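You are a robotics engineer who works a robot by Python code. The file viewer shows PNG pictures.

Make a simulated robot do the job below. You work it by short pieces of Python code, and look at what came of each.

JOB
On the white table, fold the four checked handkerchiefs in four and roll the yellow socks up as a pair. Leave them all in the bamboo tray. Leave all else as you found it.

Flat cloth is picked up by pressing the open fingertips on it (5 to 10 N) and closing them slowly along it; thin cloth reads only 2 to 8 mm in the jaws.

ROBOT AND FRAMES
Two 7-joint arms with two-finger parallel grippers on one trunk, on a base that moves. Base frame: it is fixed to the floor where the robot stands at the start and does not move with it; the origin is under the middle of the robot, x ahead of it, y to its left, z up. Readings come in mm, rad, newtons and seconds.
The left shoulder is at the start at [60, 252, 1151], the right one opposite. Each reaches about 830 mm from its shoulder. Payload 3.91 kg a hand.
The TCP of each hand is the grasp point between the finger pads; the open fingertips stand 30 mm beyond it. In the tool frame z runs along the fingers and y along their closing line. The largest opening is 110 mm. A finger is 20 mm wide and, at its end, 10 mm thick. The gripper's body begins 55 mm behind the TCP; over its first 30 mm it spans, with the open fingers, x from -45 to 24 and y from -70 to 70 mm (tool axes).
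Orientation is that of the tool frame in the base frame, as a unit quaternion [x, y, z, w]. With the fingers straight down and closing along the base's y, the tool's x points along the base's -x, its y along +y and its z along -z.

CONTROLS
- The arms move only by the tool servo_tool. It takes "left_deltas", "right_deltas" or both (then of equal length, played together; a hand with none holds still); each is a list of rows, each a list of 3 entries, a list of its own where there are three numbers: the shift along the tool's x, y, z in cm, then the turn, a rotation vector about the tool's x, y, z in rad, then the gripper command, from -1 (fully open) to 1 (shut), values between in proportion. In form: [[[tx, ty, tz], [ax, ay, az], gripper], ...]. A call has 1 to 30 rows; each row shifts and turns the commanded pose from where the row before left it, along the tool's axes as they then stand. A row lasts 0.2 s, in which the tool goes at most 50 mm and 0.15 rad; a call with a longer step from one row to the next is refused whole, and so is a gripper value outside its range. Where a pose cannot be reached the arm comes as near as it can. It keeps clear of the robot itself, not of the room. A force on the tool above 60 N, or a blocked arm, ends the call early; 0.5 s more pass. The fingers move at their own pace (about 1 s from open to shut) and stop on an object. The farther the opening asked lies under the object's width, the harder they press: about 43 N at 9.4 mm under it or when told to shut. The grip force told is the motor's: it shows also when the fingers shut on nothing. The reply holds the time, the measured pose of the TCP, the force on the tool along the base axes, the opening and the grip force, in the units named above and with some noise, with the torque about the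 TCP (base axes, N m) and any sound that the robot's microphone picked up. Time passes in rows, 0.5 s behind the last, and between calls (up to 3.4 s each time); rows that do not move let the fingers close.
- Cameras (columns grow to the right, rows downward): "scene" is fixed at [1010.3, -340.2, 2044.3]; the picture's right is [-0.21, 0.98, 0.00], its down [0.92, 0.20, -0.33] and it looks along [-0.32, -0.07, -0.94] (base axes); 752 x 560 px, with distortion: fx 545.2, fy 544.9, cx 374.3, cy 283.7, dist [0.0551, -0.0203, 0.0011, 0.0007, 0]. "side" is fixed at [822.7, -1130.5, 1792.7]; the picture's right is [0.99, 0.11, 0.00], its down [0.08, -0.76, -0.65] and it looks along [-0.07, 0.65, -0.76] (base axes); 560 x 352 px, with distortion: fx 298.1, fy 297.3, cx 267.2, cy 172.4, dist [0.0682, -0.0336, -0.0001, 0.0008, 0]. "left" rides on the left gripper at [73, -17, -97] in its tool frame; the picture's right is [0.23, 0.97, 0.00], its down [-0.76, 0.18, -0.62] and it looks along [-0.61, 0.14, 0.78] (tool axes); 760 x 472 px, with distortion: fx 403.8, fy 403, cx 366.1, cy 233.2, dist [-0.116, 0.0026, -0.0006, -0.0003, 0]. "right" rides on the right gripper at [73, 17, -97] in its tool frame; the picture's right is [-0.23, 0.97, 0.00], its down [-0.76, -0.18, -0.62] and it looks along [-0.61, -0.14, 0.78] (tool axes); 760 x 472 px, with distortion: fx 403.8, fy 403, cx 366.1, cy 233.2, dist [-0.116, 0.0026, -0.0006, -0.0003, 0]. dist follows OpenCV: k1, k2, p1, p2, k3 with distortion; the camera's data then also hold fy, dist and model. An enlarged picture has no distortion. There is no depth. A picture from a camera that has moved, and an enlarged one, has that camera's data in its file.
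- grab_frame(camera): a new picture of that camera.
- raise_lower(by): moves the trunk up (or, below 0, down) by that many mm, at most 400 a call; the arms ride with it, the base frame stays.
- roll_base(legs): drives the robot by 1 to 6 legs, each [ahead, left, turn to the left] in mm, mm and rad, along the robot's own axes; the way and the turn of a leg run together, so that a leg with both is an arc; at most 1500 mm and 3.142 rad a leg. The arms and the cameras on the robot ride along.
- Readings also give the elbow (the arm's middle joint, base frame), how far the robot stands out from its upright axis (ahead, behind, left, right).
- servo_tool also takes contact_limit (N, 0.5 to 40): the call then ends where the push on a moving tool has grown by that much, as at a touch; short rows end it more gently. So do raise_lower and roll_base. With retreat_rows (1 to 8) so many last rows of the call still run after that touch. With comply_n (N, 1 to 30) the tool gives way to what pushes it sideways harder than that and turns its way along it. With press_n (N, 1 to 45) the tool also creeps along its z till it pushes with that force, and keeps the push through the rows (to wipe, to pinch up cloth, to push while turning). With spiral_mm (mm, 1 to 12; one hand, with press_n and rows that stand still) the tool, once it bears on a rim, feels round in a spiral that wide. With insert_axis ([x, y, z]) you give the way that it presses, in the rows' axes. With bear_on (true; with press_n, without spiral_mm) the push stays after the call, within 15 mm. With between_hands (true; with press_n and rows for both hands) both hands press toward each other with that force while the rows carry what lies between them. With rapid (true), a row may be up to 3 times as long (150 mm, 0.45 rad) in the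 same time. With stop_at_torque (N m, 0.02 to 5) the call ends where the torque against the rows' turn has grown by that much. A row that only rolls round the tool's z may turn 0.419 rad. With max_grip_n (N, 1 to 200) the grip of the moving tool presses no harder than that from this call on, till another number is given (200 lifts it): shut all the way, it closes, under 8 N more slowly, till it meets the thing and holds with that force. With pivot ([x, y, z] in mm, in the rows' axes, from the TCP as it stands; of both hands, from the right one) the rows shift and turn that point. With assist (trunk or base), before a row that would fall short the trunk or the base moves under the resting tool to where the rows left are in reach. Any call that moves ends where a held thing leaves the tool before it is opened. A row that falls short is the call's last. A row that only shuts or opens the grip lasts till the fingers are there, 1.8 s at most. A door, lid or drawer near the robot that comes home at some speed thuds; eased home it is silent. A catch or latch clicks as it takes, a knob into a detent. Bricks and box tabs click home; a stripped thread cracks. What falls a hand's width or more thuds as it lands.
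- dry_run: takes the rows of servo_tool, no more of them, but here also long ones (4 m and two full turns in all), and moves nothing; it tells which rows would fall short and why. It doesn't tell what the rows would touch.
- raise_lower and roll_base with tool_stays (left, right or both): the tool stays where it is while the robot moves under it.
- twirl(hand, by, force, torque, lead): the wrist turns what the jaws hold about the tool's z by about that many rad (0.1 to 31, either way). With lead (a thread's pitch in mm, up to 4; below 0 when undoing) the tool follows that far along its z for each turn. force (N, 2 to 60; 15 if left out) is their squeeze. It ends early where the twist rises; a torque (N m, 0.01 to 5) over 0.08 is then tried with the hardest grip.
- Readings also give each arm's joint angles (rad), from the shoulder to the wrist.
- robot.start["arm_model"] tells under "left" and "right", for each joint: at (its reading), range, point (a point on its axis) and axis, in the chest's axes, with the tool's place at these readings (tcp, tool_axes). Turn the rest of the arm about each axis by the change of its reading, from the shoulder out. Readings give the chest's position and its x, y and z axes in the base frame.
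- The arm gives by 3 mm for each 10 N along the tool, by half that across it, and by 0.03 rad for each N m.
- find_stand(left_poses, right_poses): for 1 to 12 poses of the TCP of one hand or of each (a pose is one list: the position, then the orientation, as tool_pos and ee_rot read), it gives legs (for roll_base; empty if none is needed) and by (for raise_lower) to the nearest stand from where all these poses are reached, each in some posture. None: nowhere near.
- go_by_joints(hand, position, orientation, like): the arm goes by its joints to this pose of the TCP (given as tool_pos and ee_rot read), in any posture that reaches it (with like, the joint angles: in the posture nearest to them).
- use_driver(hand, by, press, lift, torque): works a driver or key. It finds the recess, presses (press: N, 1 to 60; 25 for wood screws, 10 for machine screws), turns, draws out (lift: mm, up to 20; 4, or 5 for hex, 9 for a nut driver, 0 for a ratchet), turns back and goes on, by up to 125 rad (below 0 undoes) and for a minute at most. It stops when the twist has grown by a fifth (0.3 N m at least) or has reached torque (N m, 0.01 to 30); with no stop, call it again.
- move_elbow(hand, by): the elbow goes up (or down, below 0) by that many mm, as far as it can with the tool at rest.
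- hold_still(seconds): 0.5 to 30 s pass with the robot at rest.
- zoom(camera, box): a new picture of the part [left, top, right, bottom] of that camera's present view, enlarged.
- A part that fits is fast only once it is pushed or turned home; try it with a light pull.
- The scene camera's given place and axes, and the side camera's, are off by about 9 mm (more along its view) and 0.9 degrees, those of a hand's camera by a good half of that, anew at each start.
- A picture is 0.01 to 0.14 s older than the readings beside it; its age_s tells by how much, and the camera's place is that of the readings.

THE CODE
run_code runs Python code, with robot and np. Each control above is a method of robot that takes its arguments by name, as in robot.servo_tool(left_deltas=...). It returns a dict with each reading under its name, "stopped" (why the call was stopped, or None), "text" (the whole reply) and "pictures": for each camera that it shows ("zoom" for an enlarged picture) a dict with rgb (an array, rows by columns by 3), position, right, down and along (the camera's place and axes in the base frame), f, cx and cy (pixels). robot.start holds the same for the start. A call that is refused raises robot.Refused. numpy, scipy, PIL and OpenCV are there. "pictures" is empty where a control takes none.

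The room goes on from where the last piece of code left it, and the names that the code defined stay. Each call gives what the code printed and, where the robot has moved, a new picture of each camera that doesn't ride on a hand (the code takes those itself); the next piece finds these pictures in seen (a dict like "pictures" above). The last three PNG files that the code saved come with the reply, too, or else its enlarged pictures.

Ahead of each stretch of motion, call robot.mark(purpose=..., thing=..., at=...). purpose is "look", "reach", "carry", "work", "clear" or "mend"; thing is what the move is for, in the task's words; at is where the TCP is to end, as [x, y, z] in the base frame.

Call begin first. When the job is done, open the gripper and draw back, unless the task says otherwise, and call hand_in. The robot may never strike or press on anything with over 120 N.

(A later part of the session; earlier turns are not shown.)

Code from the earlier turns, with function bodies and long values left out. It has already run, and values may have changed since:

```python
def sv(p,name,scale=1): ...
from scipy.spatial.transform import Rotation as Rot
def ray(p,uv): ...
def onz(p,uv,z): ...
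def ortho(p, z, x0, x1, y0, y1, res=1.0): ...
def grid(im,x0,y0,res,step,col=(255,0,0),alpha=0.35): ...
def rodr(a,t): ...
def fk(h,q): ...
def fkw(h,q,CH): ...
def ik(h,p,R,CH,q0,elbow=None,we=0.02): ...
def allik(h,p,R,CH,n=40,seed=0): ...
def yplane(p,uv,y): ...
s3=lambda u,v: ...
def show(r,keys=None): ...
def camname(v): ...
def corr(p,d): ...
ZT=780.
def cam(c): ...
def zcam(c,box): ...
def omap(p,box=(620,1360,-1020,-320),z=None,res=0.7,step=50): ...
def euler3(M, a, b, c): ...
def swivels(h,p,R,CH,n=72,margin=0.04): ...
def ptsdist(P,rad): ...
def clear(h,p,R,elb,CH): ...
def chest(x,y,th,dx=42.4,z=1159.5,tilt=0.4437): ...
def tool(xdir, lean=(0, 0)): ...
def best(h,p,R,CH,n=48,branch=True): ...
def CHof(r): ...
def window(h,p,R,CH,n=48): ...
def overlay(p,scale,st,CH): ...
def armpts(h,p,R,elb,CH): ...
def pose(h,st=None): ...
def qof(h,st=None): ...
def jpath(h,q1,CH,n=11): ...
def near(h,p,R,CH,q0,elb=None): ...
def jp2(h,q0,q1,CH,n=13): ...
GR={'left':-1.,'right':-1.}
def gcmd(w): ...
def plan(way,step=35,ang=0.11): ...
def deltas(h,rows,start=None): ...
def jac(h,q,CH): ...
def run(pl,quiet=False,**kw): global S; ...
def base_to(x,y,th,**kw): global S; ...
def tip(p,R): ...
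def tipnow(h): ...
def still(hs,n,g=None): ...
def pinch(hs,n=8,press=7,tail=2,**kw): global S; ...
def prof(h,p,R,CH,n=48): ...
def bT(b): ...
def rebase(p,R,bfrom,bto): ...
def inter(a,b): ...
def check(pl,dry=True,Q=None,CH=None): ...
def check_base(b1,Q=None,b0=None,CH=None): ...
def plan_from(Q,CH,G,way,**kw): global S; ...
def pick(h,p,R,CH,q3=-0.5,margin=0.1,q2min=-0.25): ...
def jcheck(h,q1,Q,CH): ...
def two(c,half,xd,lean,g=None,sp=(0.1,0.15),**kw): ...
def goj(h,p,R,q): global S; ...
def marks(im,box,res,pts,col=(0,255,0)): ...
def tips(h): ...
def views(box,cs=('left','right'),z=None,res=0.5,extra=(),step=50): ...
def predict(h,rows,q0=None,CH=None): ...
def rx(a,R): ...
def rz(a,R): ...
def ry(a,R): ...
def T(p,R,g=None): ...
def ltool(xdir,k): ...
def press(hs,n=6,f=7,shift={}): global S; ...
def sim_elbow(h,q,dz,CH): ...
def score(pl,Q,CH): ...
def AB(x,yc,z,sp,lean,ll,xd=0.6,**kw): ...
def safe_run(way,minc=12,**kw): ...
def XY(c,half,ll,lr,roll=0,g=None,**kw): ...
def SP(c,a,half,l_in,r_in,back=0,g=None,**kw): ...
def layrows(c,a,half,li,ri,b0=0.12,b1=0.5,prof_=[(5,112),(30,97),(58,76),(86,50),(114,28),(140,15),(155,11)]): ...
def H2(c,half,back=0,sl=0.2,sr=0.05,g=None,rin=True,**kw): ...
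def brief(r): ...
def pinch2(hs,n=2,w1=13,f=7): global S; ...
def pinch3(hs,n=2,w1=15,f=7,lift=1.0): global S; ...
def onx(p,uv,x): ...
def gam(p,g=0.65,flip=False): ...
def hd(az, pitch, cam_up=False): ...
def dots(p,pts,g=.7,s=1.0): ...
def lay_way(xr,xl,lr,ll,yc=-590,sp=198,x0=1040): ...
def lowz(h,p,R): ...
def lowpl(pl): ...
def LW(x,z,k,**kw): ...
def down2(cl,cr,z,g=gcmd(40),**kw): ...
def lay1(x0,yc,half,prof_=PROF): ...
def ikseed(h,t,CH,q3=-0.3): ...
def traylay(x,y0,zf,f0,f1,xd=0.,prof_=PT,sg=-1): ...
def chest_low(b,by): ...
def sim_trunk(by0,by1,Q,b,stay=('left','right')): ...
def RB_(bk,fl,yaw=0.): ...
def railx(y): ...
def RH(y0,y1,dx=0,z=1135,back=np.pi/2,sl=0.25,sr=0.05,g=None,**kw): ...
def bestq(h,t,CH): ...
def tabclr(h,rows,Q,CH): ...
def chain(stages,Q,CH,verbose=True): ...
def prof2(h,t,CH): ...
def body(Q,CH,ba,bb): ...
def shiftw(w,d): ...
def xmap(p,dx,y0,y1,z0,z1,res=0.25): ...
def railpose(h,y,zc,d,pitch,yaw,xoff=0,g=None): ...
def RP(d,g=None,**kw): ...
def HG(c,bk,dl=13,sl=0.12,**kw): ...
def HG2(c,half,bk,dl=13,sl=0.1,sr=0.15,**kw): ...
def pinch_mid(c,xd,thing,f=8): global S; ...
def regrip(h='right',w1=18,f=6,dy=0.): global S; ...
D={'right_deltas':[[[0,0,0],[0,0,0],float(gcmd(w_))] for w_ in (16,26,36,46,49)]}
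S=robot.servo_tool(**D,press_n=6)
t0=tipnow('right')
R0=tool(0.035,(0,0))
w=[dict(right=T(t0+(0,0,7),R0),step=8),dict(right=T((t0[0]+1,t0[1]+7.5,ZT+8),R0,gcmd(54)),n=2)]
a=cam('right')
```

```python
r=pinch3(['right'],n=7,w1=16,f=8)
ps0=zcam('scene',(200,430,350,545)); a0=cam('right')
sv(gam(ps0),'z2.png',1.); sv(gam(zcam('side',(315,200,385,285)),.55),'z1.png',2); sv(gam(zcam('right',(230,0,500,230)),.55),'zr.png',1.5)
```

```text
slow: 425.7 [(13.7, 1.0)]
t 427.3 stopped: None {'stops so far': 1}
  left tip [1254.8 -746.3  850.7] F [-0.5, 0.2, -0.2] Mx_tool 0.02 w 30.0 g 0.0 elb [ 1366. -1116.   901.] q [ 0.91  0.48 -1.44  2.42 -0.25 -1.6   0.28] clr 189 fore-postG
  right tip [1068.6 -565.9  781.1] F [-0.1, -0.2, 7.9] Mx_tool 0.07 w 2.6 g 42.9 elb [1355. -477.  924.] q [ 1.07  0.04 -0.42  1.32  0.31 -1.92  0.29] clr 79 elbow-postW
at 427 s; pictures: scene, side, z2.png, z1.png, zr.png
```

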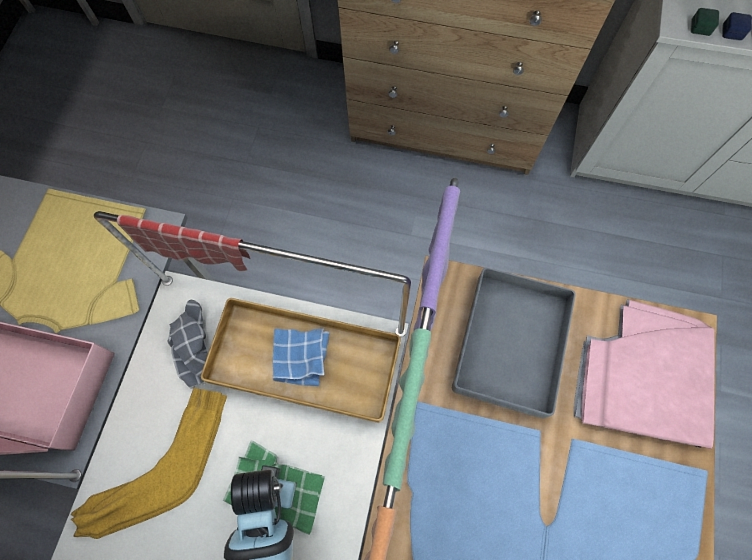

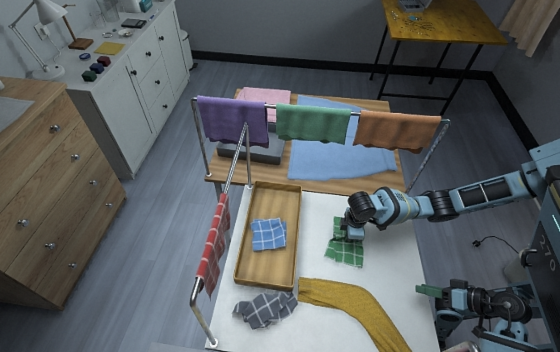

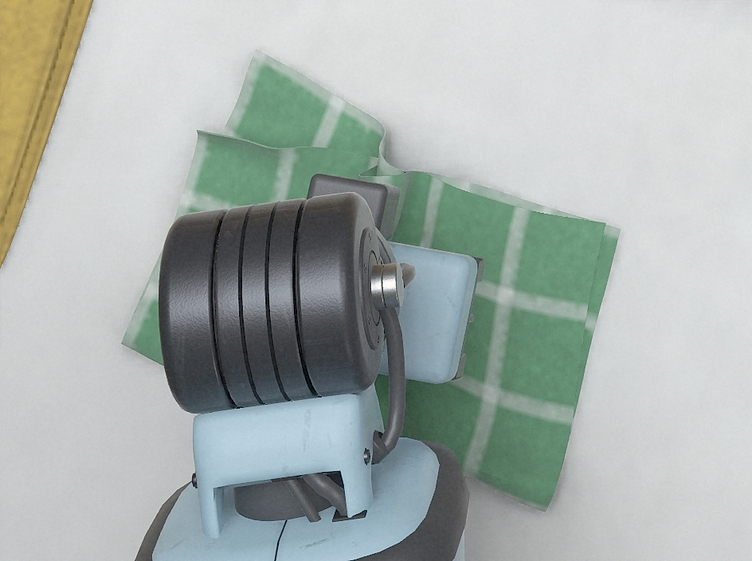

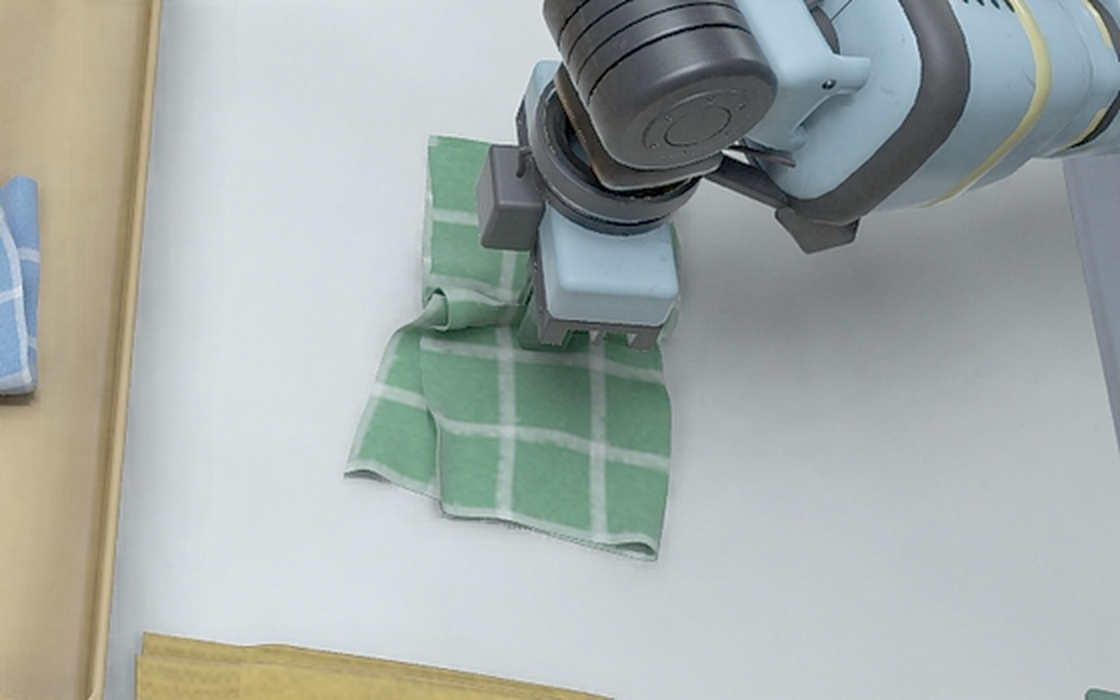

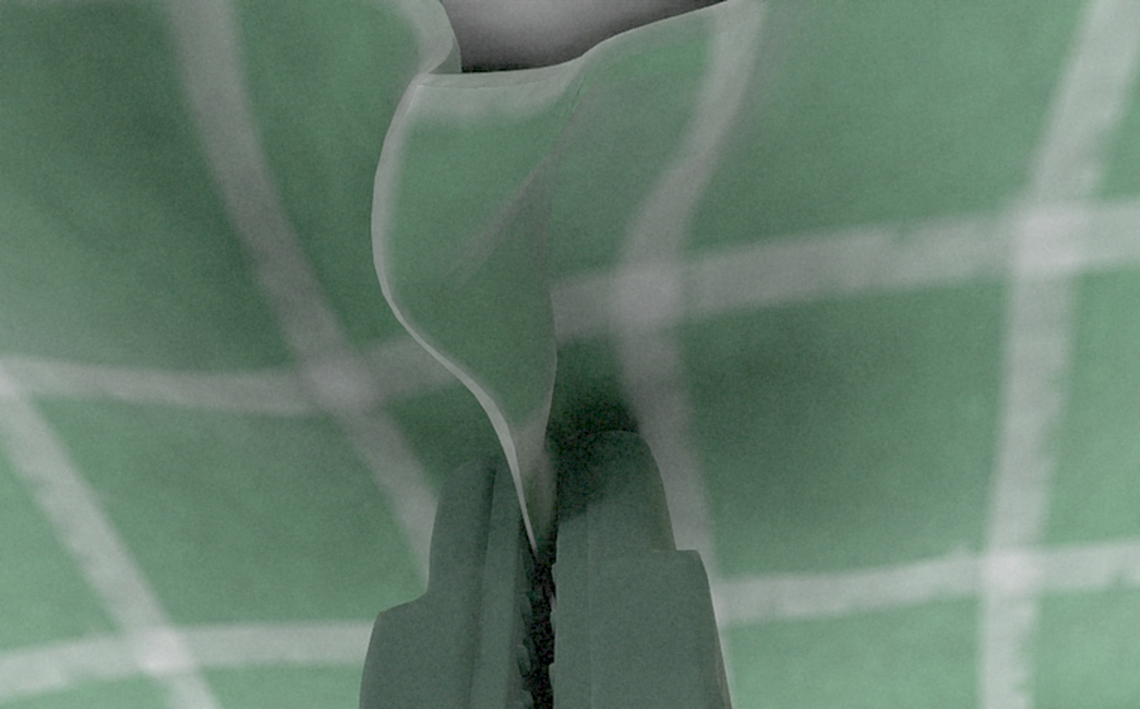

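```python
w=[dict(right=T((1064,-566,ZT+35),tool(0.03,(-0.07,0))),step=11),dict(right=T((1040,-570,ZT+90),tool(0.0,(-0.14,0))),step=15),dict(right=T((985,-580,ZT+145),tool(0,(-0.17,0))),step=20),dict(right=T((945,-590,ZT+180),tool(0,(-0.16,0))),step=20)]
Qn={h:qof(h) for h in ['left','right']}; _,wst=chain([('lift',w)],Qn,CHof(S))
pl=plan(w); dr=robot.dry_run(**{h+'_deltas':deltas(h,v[:30]) for h,v in pl.items()})['text']; print(dr,wst)
if wst>22 and 'every row' in dr:
    robot.mark(purpose='work',thing='green checked handkerchief',at=[float(v) for v in w[-1]['right'][0]])
    r=run(pl)
    sv(gam(zcam('side',(280,190,360,270)),.55),'z1.png',2); sv(gam(cam('right'),.6),'zr.png',1.2); sv(gam(zcam('scene',(220,380,330,480)),.6),'z2.png',1.)
```

```text
lift     | r clr 46 elbow-postW tab 84 err 0 q6min -1.96 q4 0.86-1.44 end q3 -0.53 q5 0.47 q7 0.35 | apart 180 n 15
every row is in reach 39.99999999999383
t 431.3 stopped: None {'stops so far': 1}
  left tip [1254.4 -746.1  850.6] F [-0.6, 0.2, -0.2] Mx_tool 0.02 w 30.0 g 0.0 elb [ 1366. -1116.   901.] q [ 0.91  0.48 -1.44  2.42 -0.25 -1.6   0.28] clr 189 fore-postG
  right tip [ 944.  -589.9  955. ] F [0.3, -0.5, 0.0] Mx_tool 0.07 w 2.6 g 42.8 elb [1261. -517. 1070.] q [ 1.59 -0.11 -0.38  0.85  0.29 -1.85  0.28] clr 103 elbow-towel
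at 432 s; pictures: scene, side, z1.png, zr.png, z2.png
```

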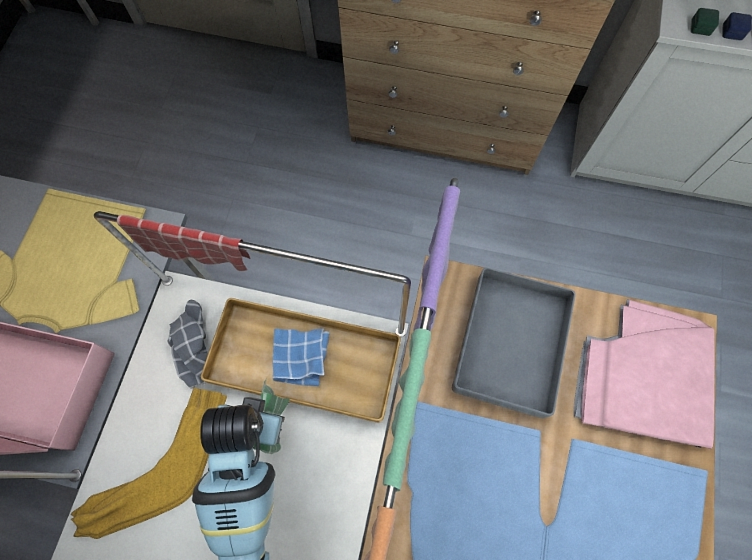

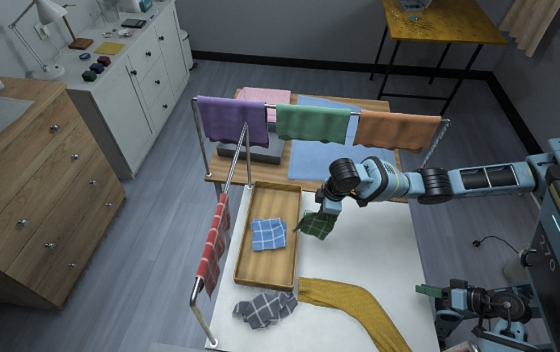

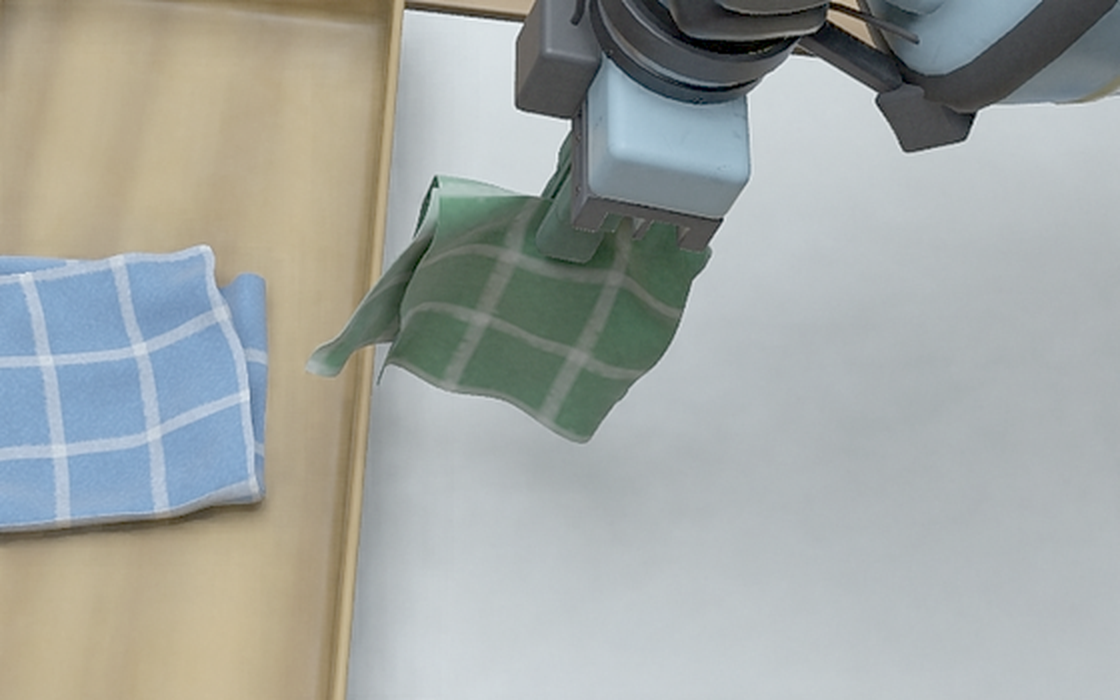

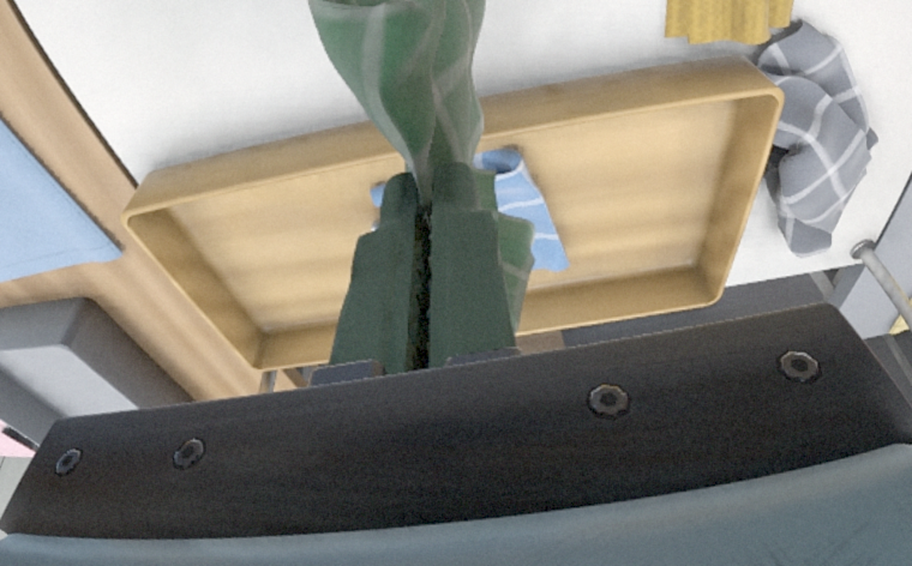

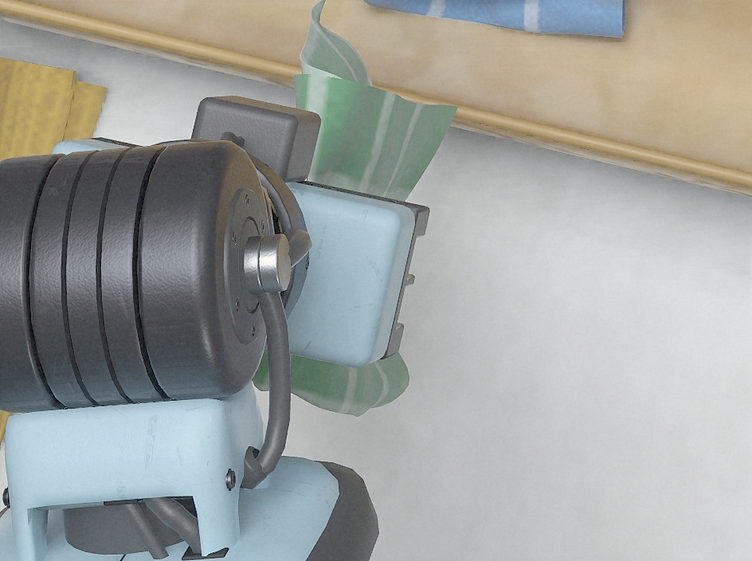

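```python
def RX(bk,sr=0.,yaw=-0.03): return Rot.from_euler('z',yaw).as_matrix()@rodr(np.array([0,1.,0]),bk)@tool(-np.pi/2,(0,sr))
PX=[(0,116,.46),(20,96,.48),(44,74,.5),(70,50,.52),(94,29,.54),(112,16,.55),(122,12,.55)]
Qn={h:qof(h) for h in ['left','right']}; b0=S['robot x, y, heading']
for bT in [(1462,-783,3.08),(1462,-800,3.06)]:
    turn=[dict(right=T((960,-500,960),RX(.25)),step=20,ang=0.11)]
    Q1,_=chain([('turn',turn)],Qn,CHof(S)); C=body(Q1,CHof(S),b0,bT)
    app=[dict(right=T((770,-455,940),RX(.35)),step=20),dict(right=T((726,-452,912),RX(.45)),step=16)]
    chain([('app',app),('lay',[dict(right=T((722+d,-452,785+z),RX(bk))) for d,z,bk in PX])],Q1,C)
```

```text
turn     | r clr 87 fore-towel tab 179 err 0 q6min -1.94 q4 0.88-1.18 end q3 -0.02 q5 -0.04 q7 1.57 | apart 197 n 15
Traceback (most recent call last):
  File "code174", line 6, in <module>
    Q1,_=chain([('turn',turn)],Qn,CHof(S)); C=body(Q1,CHof(S),b0,bT)
                                              ~~~~^^^^^^^^^^^^^^^^^^
  File "code143", line 2, in body
    C=rebase(*CH,ba,bb); w={}
  File "code37", line 3, in rebase
    t0,R0=bT(bfrom);t1,R1=bT(bto); M=R1@R0.T
          ~~^^^^^^^
TypeError: 'tuple' object is not callable
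at 432 s; pictures: none, as the robot has not moved
```

```python
def bT(b): return np.array([b[0],b[1],0.]),Rot.from_euler('z',b[2]).as_matrix()
for bb in [(1462,-783,3.08),(1462,-800,3.06)]:
    turn=[dict(right=T((950,-500,960),RX(.27)),step=20,ang=0.11)]
    Q1,_=chain([('turn',turn)],Qn,CHof(S)); C=body(Q1,CHof(S),b0,bb)
    app=[dict(right=T((770,-455,940),RX(.35)),step=20),dict(right=T((726,-452,912),RX(.45)),step=16)]
    chain([('app',app),('lay',[dict(right=T((722+d,-452,785+z),RX(bk))) for d,z,bk in PX])],Q1,C)
```

```text
turn     | r clr 87 fore-towel tab 183 err 0 q6min -1.90 q4 0.88-1.14 end q3 -0.02 q5 -0.04 q7 1.58 | apart 200 n 15
base [1462.   -783.      3.08] {'left': '56 fore-postG tip [1112. -784.  850.]', 'right': '87 fore-towel tip [ 799. -548.  960.]'}
app      | r clr 59 fore-towel tab 183 err 0 q6min -1.87 q4 0.79-1.13 end q3 0.05 q5 0.02 q7 1.47 | apart 208 n 9
lay      | r clr 57 fore-towel tab 49 err 0 q6min -1.46 q4 0.75-1.50 end q3 0.09 q5 0.06 q7 1.45 | apart 196 n 8
turn     | r clr 87 fore-towel tab 183 err 0 q6min -1.90 q4 0.88-1.14 end q3 -0.02 q5 -0.04 q7 1.58 | apart 200 n 15
base [1462.   -800.      3.06] {'left': '53 fore-postG tip [1112. -794.  850.]', 'right': '87 fore-towel tip [ 804. -552.  960.]'}
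app      | r clr 61 hand-postL tab 184 err 0 q6min -1.87 q4 0.71-1.12 end q3 0.05 q5 0.03 q7 1.45 | apart 208 n 10
lay      | r clr 60 hand-postL tab 53 err 0 q6min -1.44 q4 0.67-1.46 end q3 0.10 q5 0.07 q7 1.42 | apart 199 n 8
at 432 s; pictures: none, as the robot has not moved
```

```python
names=['cam','zcam','sv','gam','dots','omap','views','xmap','tri','ray','onz','onx','proj','tool','ltool','hd','RB_','RX','T','tip','tipnow','pose','gcmd','H2','HG2','RH','railpose','RP','railx','shiftw','plan','run','safe_run','check','deltas','chain','body','lowpl','prof2','sim_elbow','sim_trunk','chest_low','bestq','qof','CHof','base_to','press','pinch3','pinch_mid','regrip','still','brief']
brief(S); print(S['robot x, y, heading'])
```

```text
t 431.3 stopped: None {'stops so far': 1}
  left tip [1254.4 -746.1  850.6] F [-0.6, 0.2, -0.2] Mx_tool 0.02 w 30.0 g 0.0 elb [ 1366. -1116.   901.] q [ 0.91  0.48 -1.44  2.42 -0.25 -1.6   0.28] clr 189 fore-postG
  right tip [ 944.  -589.9  955. ] F [0.3, -0.5, 0.0] Mx_tool 0.07 w 2.6 g 42.8 elb [1261. -517. 1070.] q [ 1.59 -0.11 -0.38  0.85  0.29 -1.85  0.28] clr 103 elbow-towel
[1604.6, -757.8, 3.045]
at 432 s; pictures: none, as the robot has not moved
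```

```python
ps=cam('scene'); sv(gam(ps),'a.png',1.5)
pz=zcam('side',(150,60,450,300)); sv(gam(pz),'b.png')
sv(omap(ps),'c.png')
```

```text
at 432 s; pictures: a.png, b.png, c.png
```

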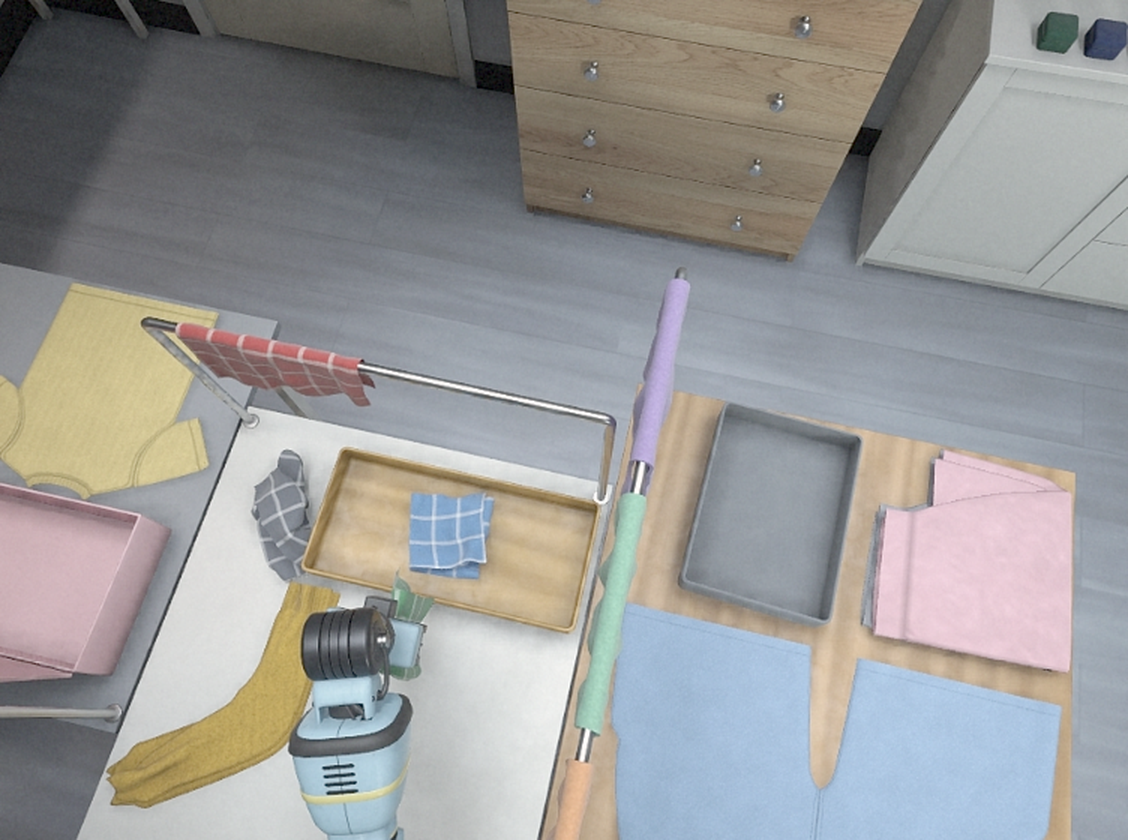

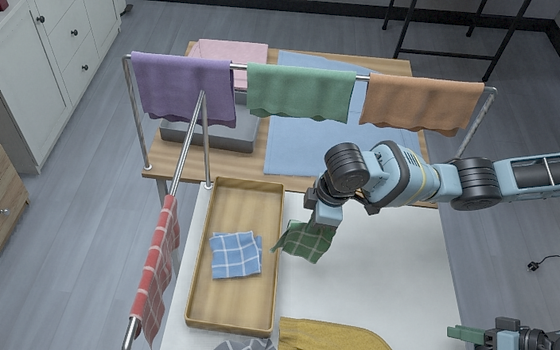

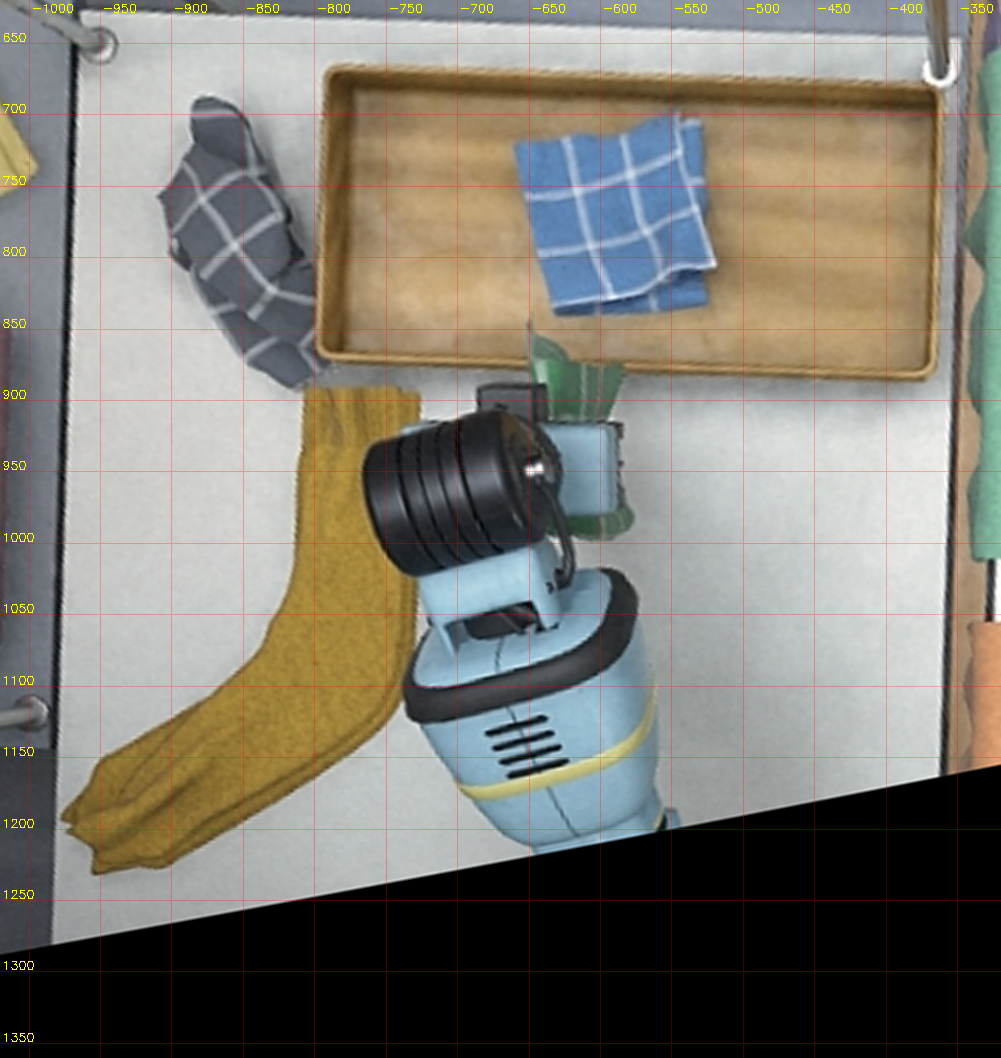

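```python
turn=[dict(right=T((950,-500,960),RX(.27)))]
app=[dict(right=T((770,-455,940),RX(.35))),dict(right=T((726,-452,912),RX(.45)))]
robot.mark(purpose='carry',thing='green checked handkerchief',at=[float(v) for v in T((844,-452,797),RX(.55))[0]])
pl=plan(turn); Qn=check(pl)
r=safe_run(turn)
if r is not None and not r['stopped'] and r['right_grip_width']>1.5:
    r=base_to(1462,-783,3.08)
    pl=plan(app); check(pl)
pz=zcam('side',(150,60,450,300)); sv(gam(pz),'b.png')
sv(gam(cam('right')),'a.png')
```

```text
right 15 rows; min clear 88 fore-towel @14; max err 0; end q [ 1.44 -0.1  -0.02  1.14 -0.04 -1.9   1.58] elb [1279. -506. 1023.]
  arms apart 201 @14
dry: every row is in reach
clear/err {'right': (88, 0)}
t 435.3 stopped: None {'stops so far': 1}
  left tip [1254.5 -746.1  850.5] F [-0.4, 0.2, -0.1] Mx_tool 0.02 w 30.0 g 0.1 elb [ 1366. -1116.   901.] q [ 0.91  0.48 -1.44  2.42 -0.25 -1.6   0.28] clr 189 fore-postG
  right tip [ 949.8 -500.2  959.2] F [0.3, -0.5, 0.0] Mx_tool -0.06 w 2.6 g 42.9 elb [1279. -508. 1025.] q [ 1.44 -0.11 -0.01  1.13 -0.05 -1.9   1.57] clr 88 fore-towel
base [1468.7, -781.3, 3.079]
t 437.2 stopped: None {'stops so far': 1}
  left tip [1110.1 -782.9  850.1] F [-0.8, 0.0, -0.4] Mx_tool 0.05 w 30.0 g 0.0 elb [ 1235. -1149.   901.] q [ 0.91  0.48 -1.44  2.42 -0.25 -1.6   0.28] clr 55 fore-postG
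  right tip [ 797.3 -548.   958.9] F [0.0, -0.3, 0.1] Mx_tool -0.03 w 2.6 g 42.8 elb [1127. -544. 1025.] q [ 1.44 -0.11 -0.01  1.13 -0.05 -1.9   1.57] clr 93 hand-rail
right 5 rows; min clear 60 fore-towel @4; max err 0; end q [ 1.5   0.03  0.06  0.81  0.   -1.45  1.47] elb [1120. -495. 1041.]
  arms apart 213 @0
dry: every row is in reach
at 438 s; pictures: scene, side, b.png, a.png
```

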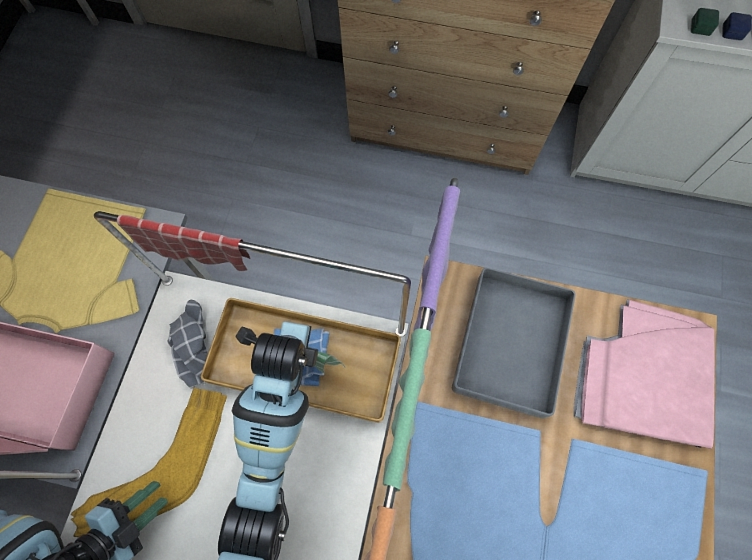

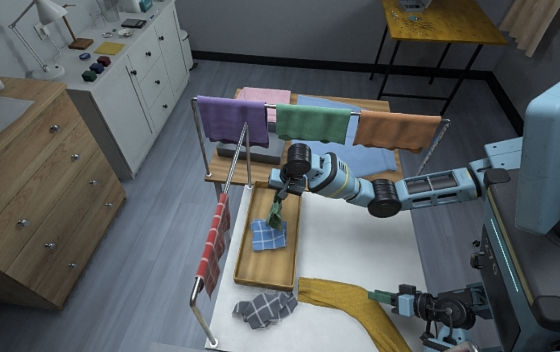

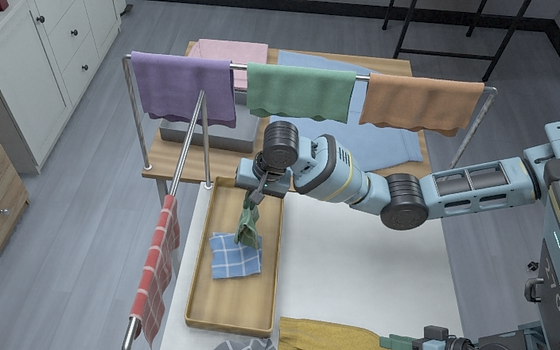

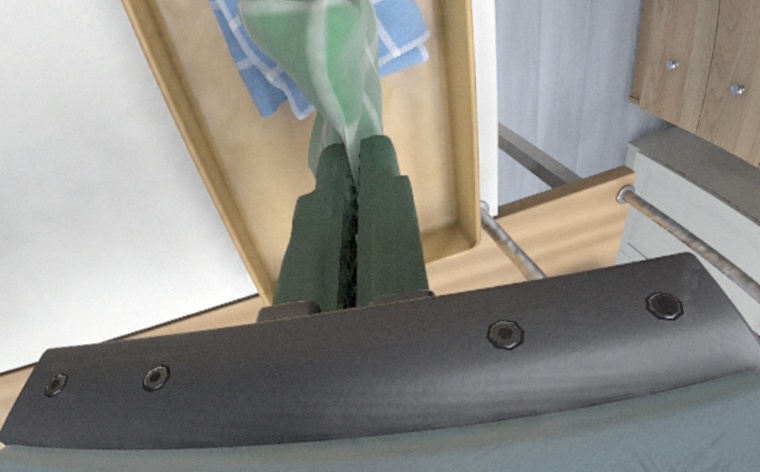

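```python
pz=zcam('side',(235,165,315,255)); sv(gam(pz),'b.png',1.5)
pc=zcam('scene',(270,305,390,395)); sv(gam(pc),'a.png')
pl_=cam('left'); sv(gam(pl_),'c.png')
```

```text
at 440 s; pictures: b.png, a.png, c.png
```

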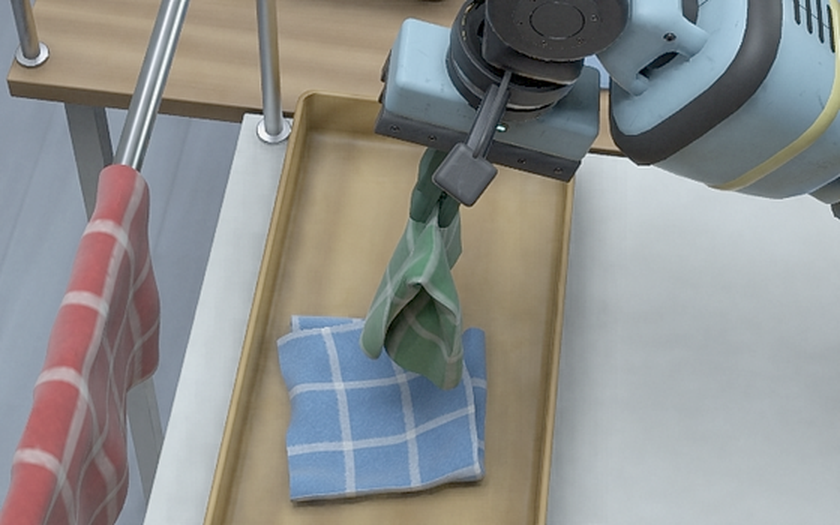

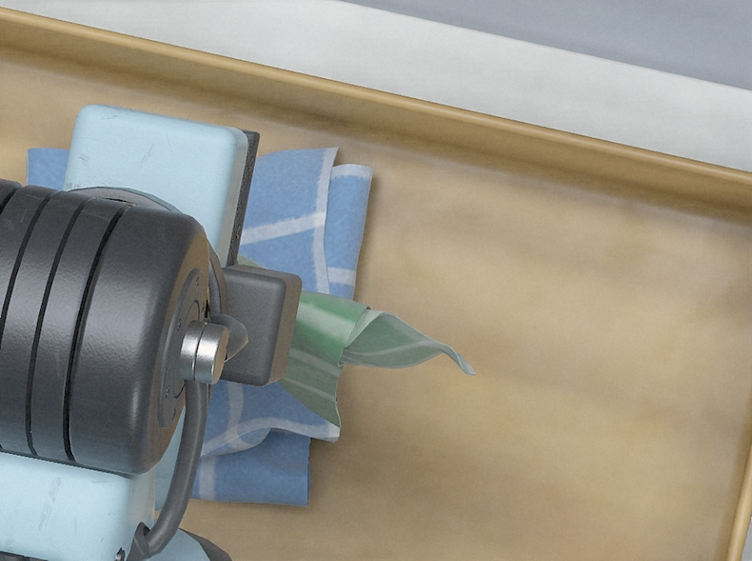

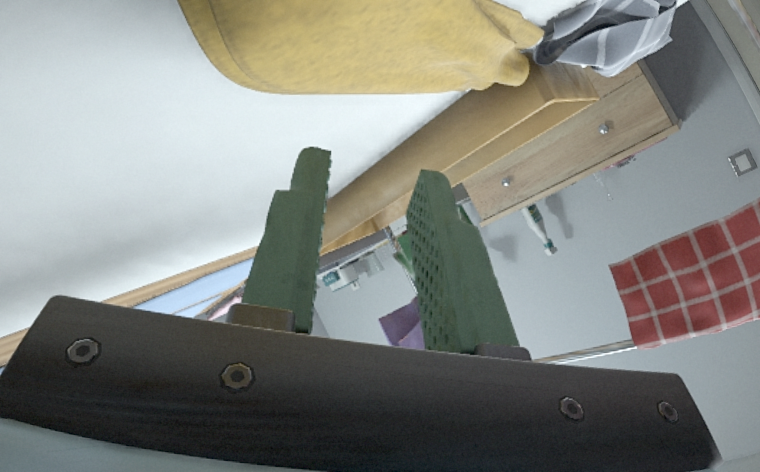

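```python
for z in (850,880,910): print(z,onz(pc,(472,375),z).round(),onz(pc,(340,428),z).round(),onz(pc,(368,305),z).round())
print('blue edge',onz(pc,(372,167),788).round(),onz(pc,(308,505),788).round(),onz(pc,(340,435),795).round())
print('tray wall foot',onz(pc,(751,470),785).round())
for uv in [(372/1.5,358/1.5),(450/1.5,388/1.5),(420/1.5,283/1.5)]:
    o,v=ray(pz,uv); v=v[0]
    print([ (o+v*(y-o[1])/v[1]).round() for y in (-600,-585)])
lay=[dict(right=T((722+d,-452,785+z),RX(bk)),step=16) for d,z,bk in PX]
Q,w=chain([('app',app),('lay',lay)],{h:qof(h) for h in ['left','right']},CHof(S))
```

```text
850 [ 787. -466.  850.] [ 815. -508.  850.] [ 770. -508.  850.]
880 [ 793. -463.  880.] [ 820. -504.  880.] [ 776. -504.  880.]
910 [ 798. -460.  910.] [ 824. -500.  910.] [ 782. -500.  910.]
blue edge [ 705. -527.  788.] [ 835. -522.  788.] [ 808. -515.  795.]
tray wall foot [ 790. -364.  785.]
[array([ 770., -600.,  877.]), array([ 768., -585.,  851.])]
[array([ 818., -600.,  850.]), array([ 818., -585.,  824.])]
[array([ 797., -600.,  964.]), array([ 796., -585.,  941.])]
app      | r clr 60 fore-towel tab 183 err 0 q6min -1.85 q4 0.81-1.11 end q3 0.06 q5 0.00 q7 1.47 | apart 213 n 5
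lay      | r clr 57 fore-towel tab 48 err 0 q6min -1.46 q4 0.77-1.51 end q3 0.10 q5 0.05 q7 1.44 | apart 193 n 15
at 440 s; pictures: none, as the robot has not moved
```

```python
Y=-463
app=[dict(right=T((765,Y-8,940),RX(.35))),dict(right=T((726,Y,912),RX(.45)),step=25)]
lay=[dict(right=T((722+d,Y,785+z),RX(bk)),step=16) for d,z,bk in PX]
robot.mark(purpose='carry',thing='green checked handkerchief',at=[float(v) for v in lay[-1]['right'][0]])
pl=plan(app+lay); check(pl)
r=safe_run(app+lay)
pz=zcam('side',(235,150,325,240)); sv(gam(pz),'b.png',1.5)
pc=zcam('scene',(290,305,410,425)); sv(gam(pc),'a.png')
sv(gam(cam('right')),'c.png')
```

```text
right 20 rows; min clear 66 fore-towel @6; max err 0; end q [ 0.89  0.01  0.08  1.52  0.03 -1.44  1.45] elb [1248. -511.  887.]
  arms apart 188 @18
dry: every row is in reach
clear/err {'right': (66, 0)}
t 444.3 stopped: None {'stops so far': 1}
  left tip [1110.5 -783.   850.5] F [-0.4, 0.1, -0.1] Mx_tool 0.02 w 30.0 g 0.1 elb [ 1235. -1149.   901.] q [ 0.91  0.48 -1.44  2.42 -0.25 -1.6   0.28] clr 55 fore-postG
  right tip [ 844.5 -463.6  797.8] F [0.2, -0.4, 0.5] Mx_tool -0.04 w 2.6 g 43.3 elb [1248. -512.  887.] q [ 0.89  0.01  0.09  1.51  0.04 -1.45  1.45] clr 90 wrist-towel
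at 444 s; pictures: scene, side, b.png, a.png, c.png
```

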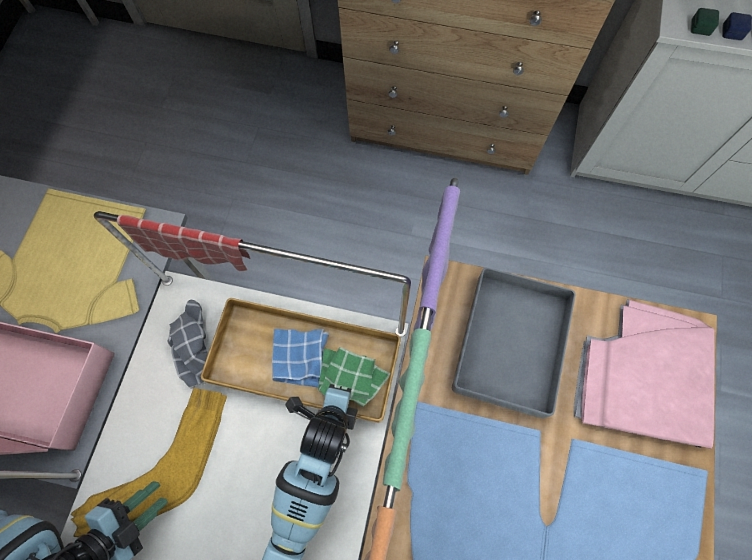

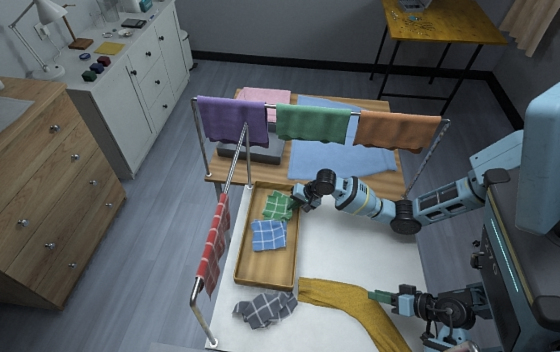

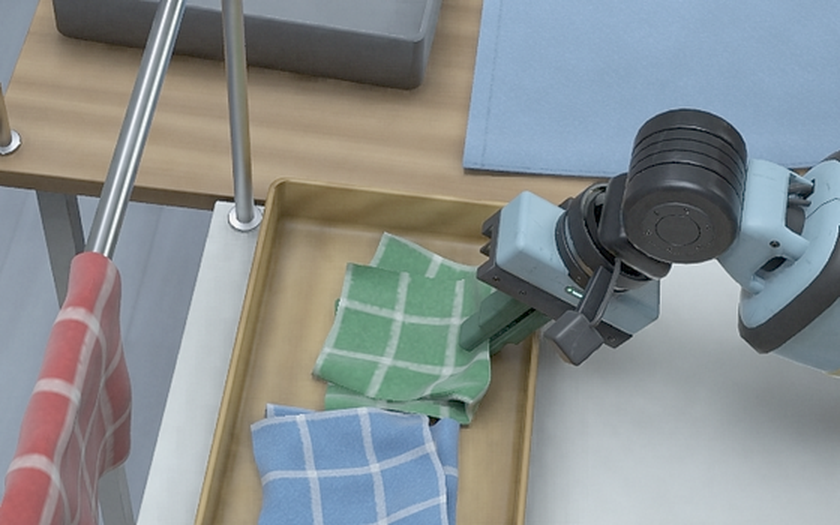

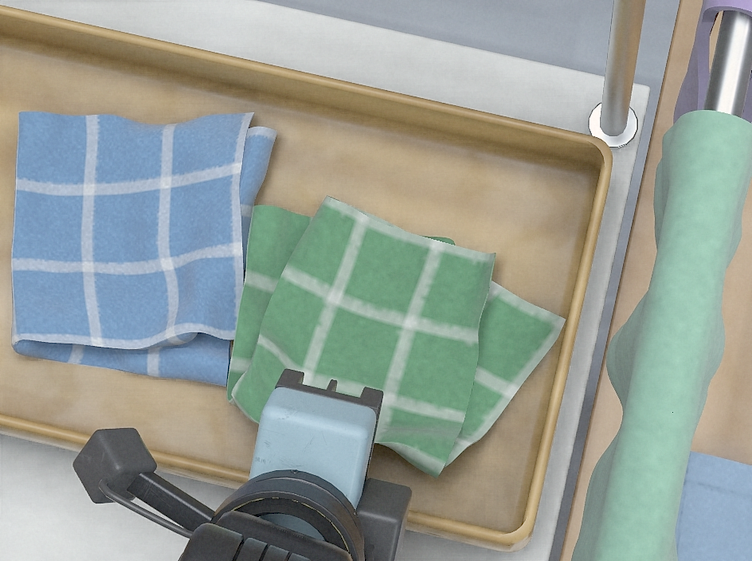

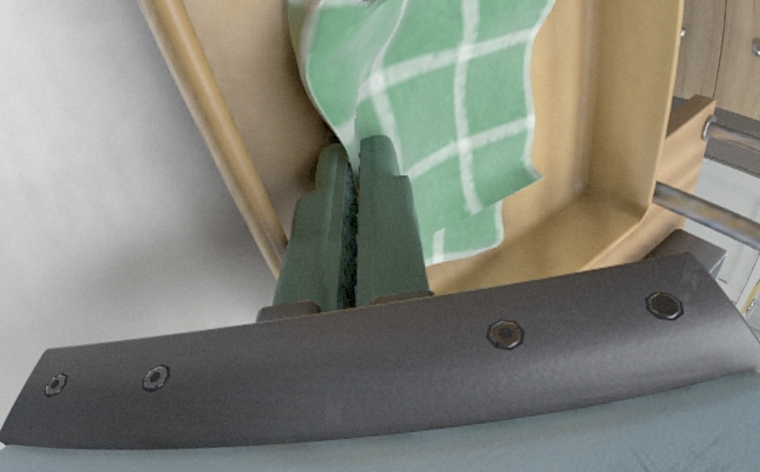

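```python
t0=tipnow('right')
w=[dict(right=T(t0+[0,0,2],RX(.53),gcmd(10))),dict(right=T(t0+[1,0,4],RX(.52),gcmd(18)),n=2),dict(right=T(t0+[9,0,22],RX(.5)),step=10),dict(right=T(t0+[30,-8,70],RX(.45)),step=25)]
robot.mark(purpose='clear',thing='green checked handkerchief',at=[float(v) for v in w[-1]['right'][0]])
r=safe_run(w)
pz=zcam('side',(235,150,325,240)); sv(gam(pz),'b.png',1.5)
pc=zcam('scene',(270,305,400,415)); sv(gam(pc),'a.png')
sv(gam(cam('right')),'c.png')
```

```text
clear/err {'right': (80, 0)}
t 446.4 stopped: None {'stops so far': 1}
  left tip [1110.5 -783.   850.4] F [-0.4, 0.1, 0.0] Mx_tool 0.03 w 30.0 g 0.1 elb [ 1235. -1149.   901.] q [ 0.91  0.48 -1.44  2.42 -0.25 -1.6   0.28] clr 55 fore-postG
  right tip [ 874.6 -471.6  867.7] F [0.1, -0.4, 0.5] Mx_tool -0.04 w 18.1 g 0.1 elb [1230. -514.  900.] q [ 0.95 -0.01  0.07  1.69  0.   -1.78  1.47] clr 84 fore-towel
at 446 s; pictures: scene, side, b.png, a.png, c.png
```

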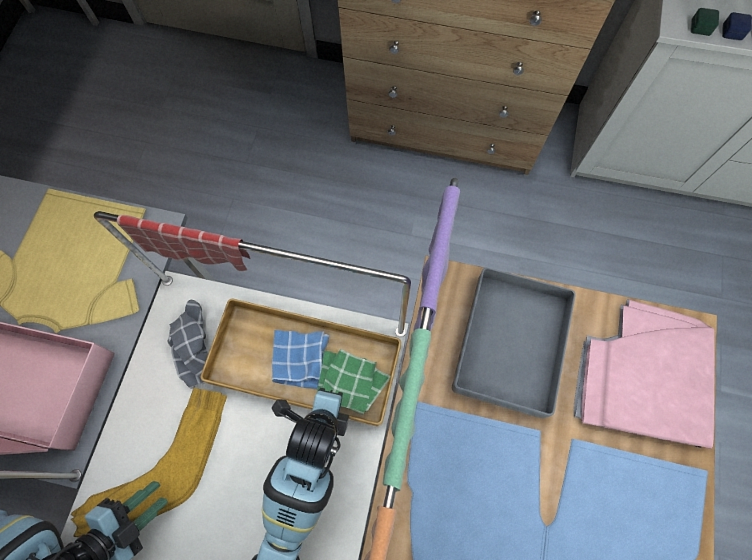

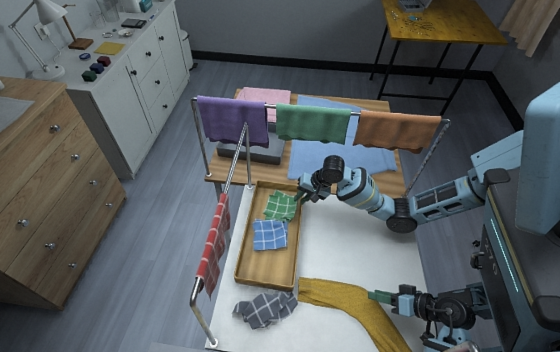

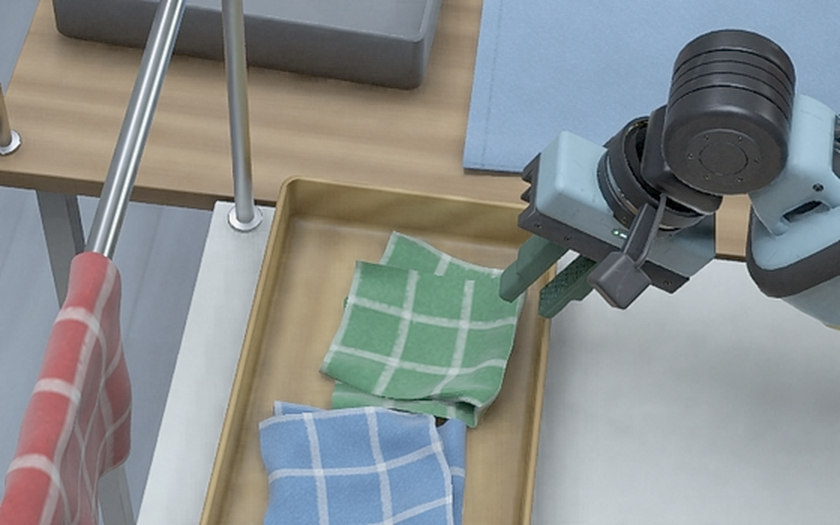

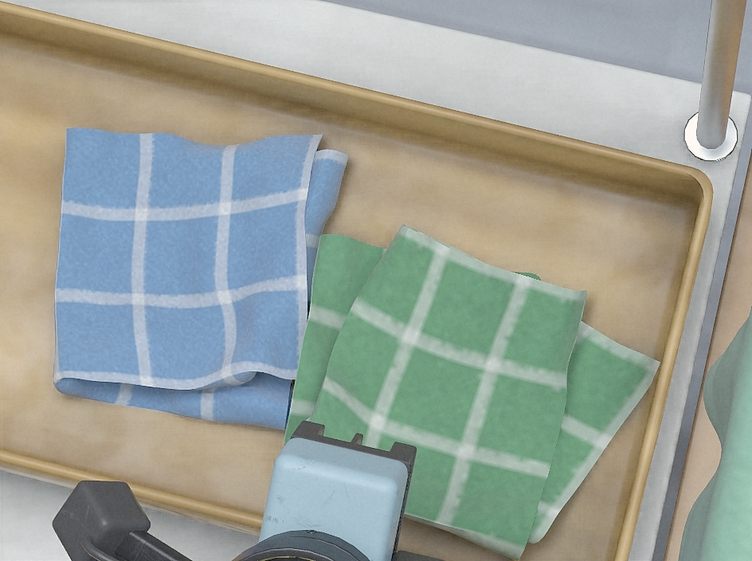

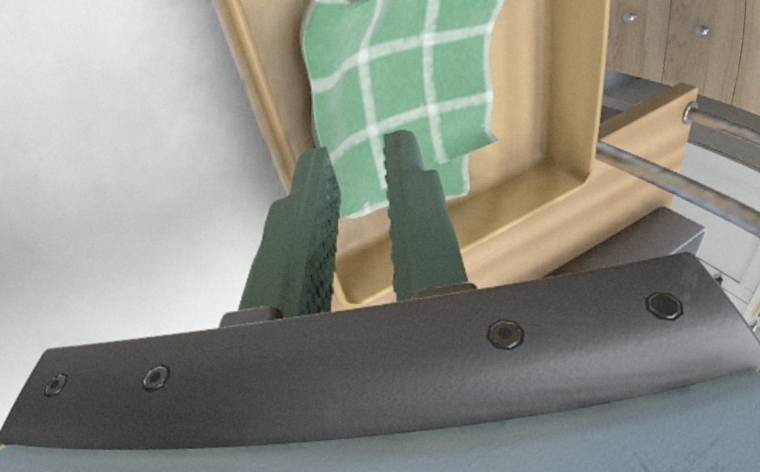

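```python
ps=cam('scene')
sv(omap(zcam('scene',(180,270,430,450)),(640,940,-830,-330),z=820,res=0.5),'a.png')
pl_=cam('left')
sv(xmap(pl_,7,-930,-640,975,1168),'b.png')
pz=zcam('scene',(100,190,260,300)); sv(gam(pz),'c.png')
```

```text
at 446 s; pictures: a.png, b.png, c.png
```

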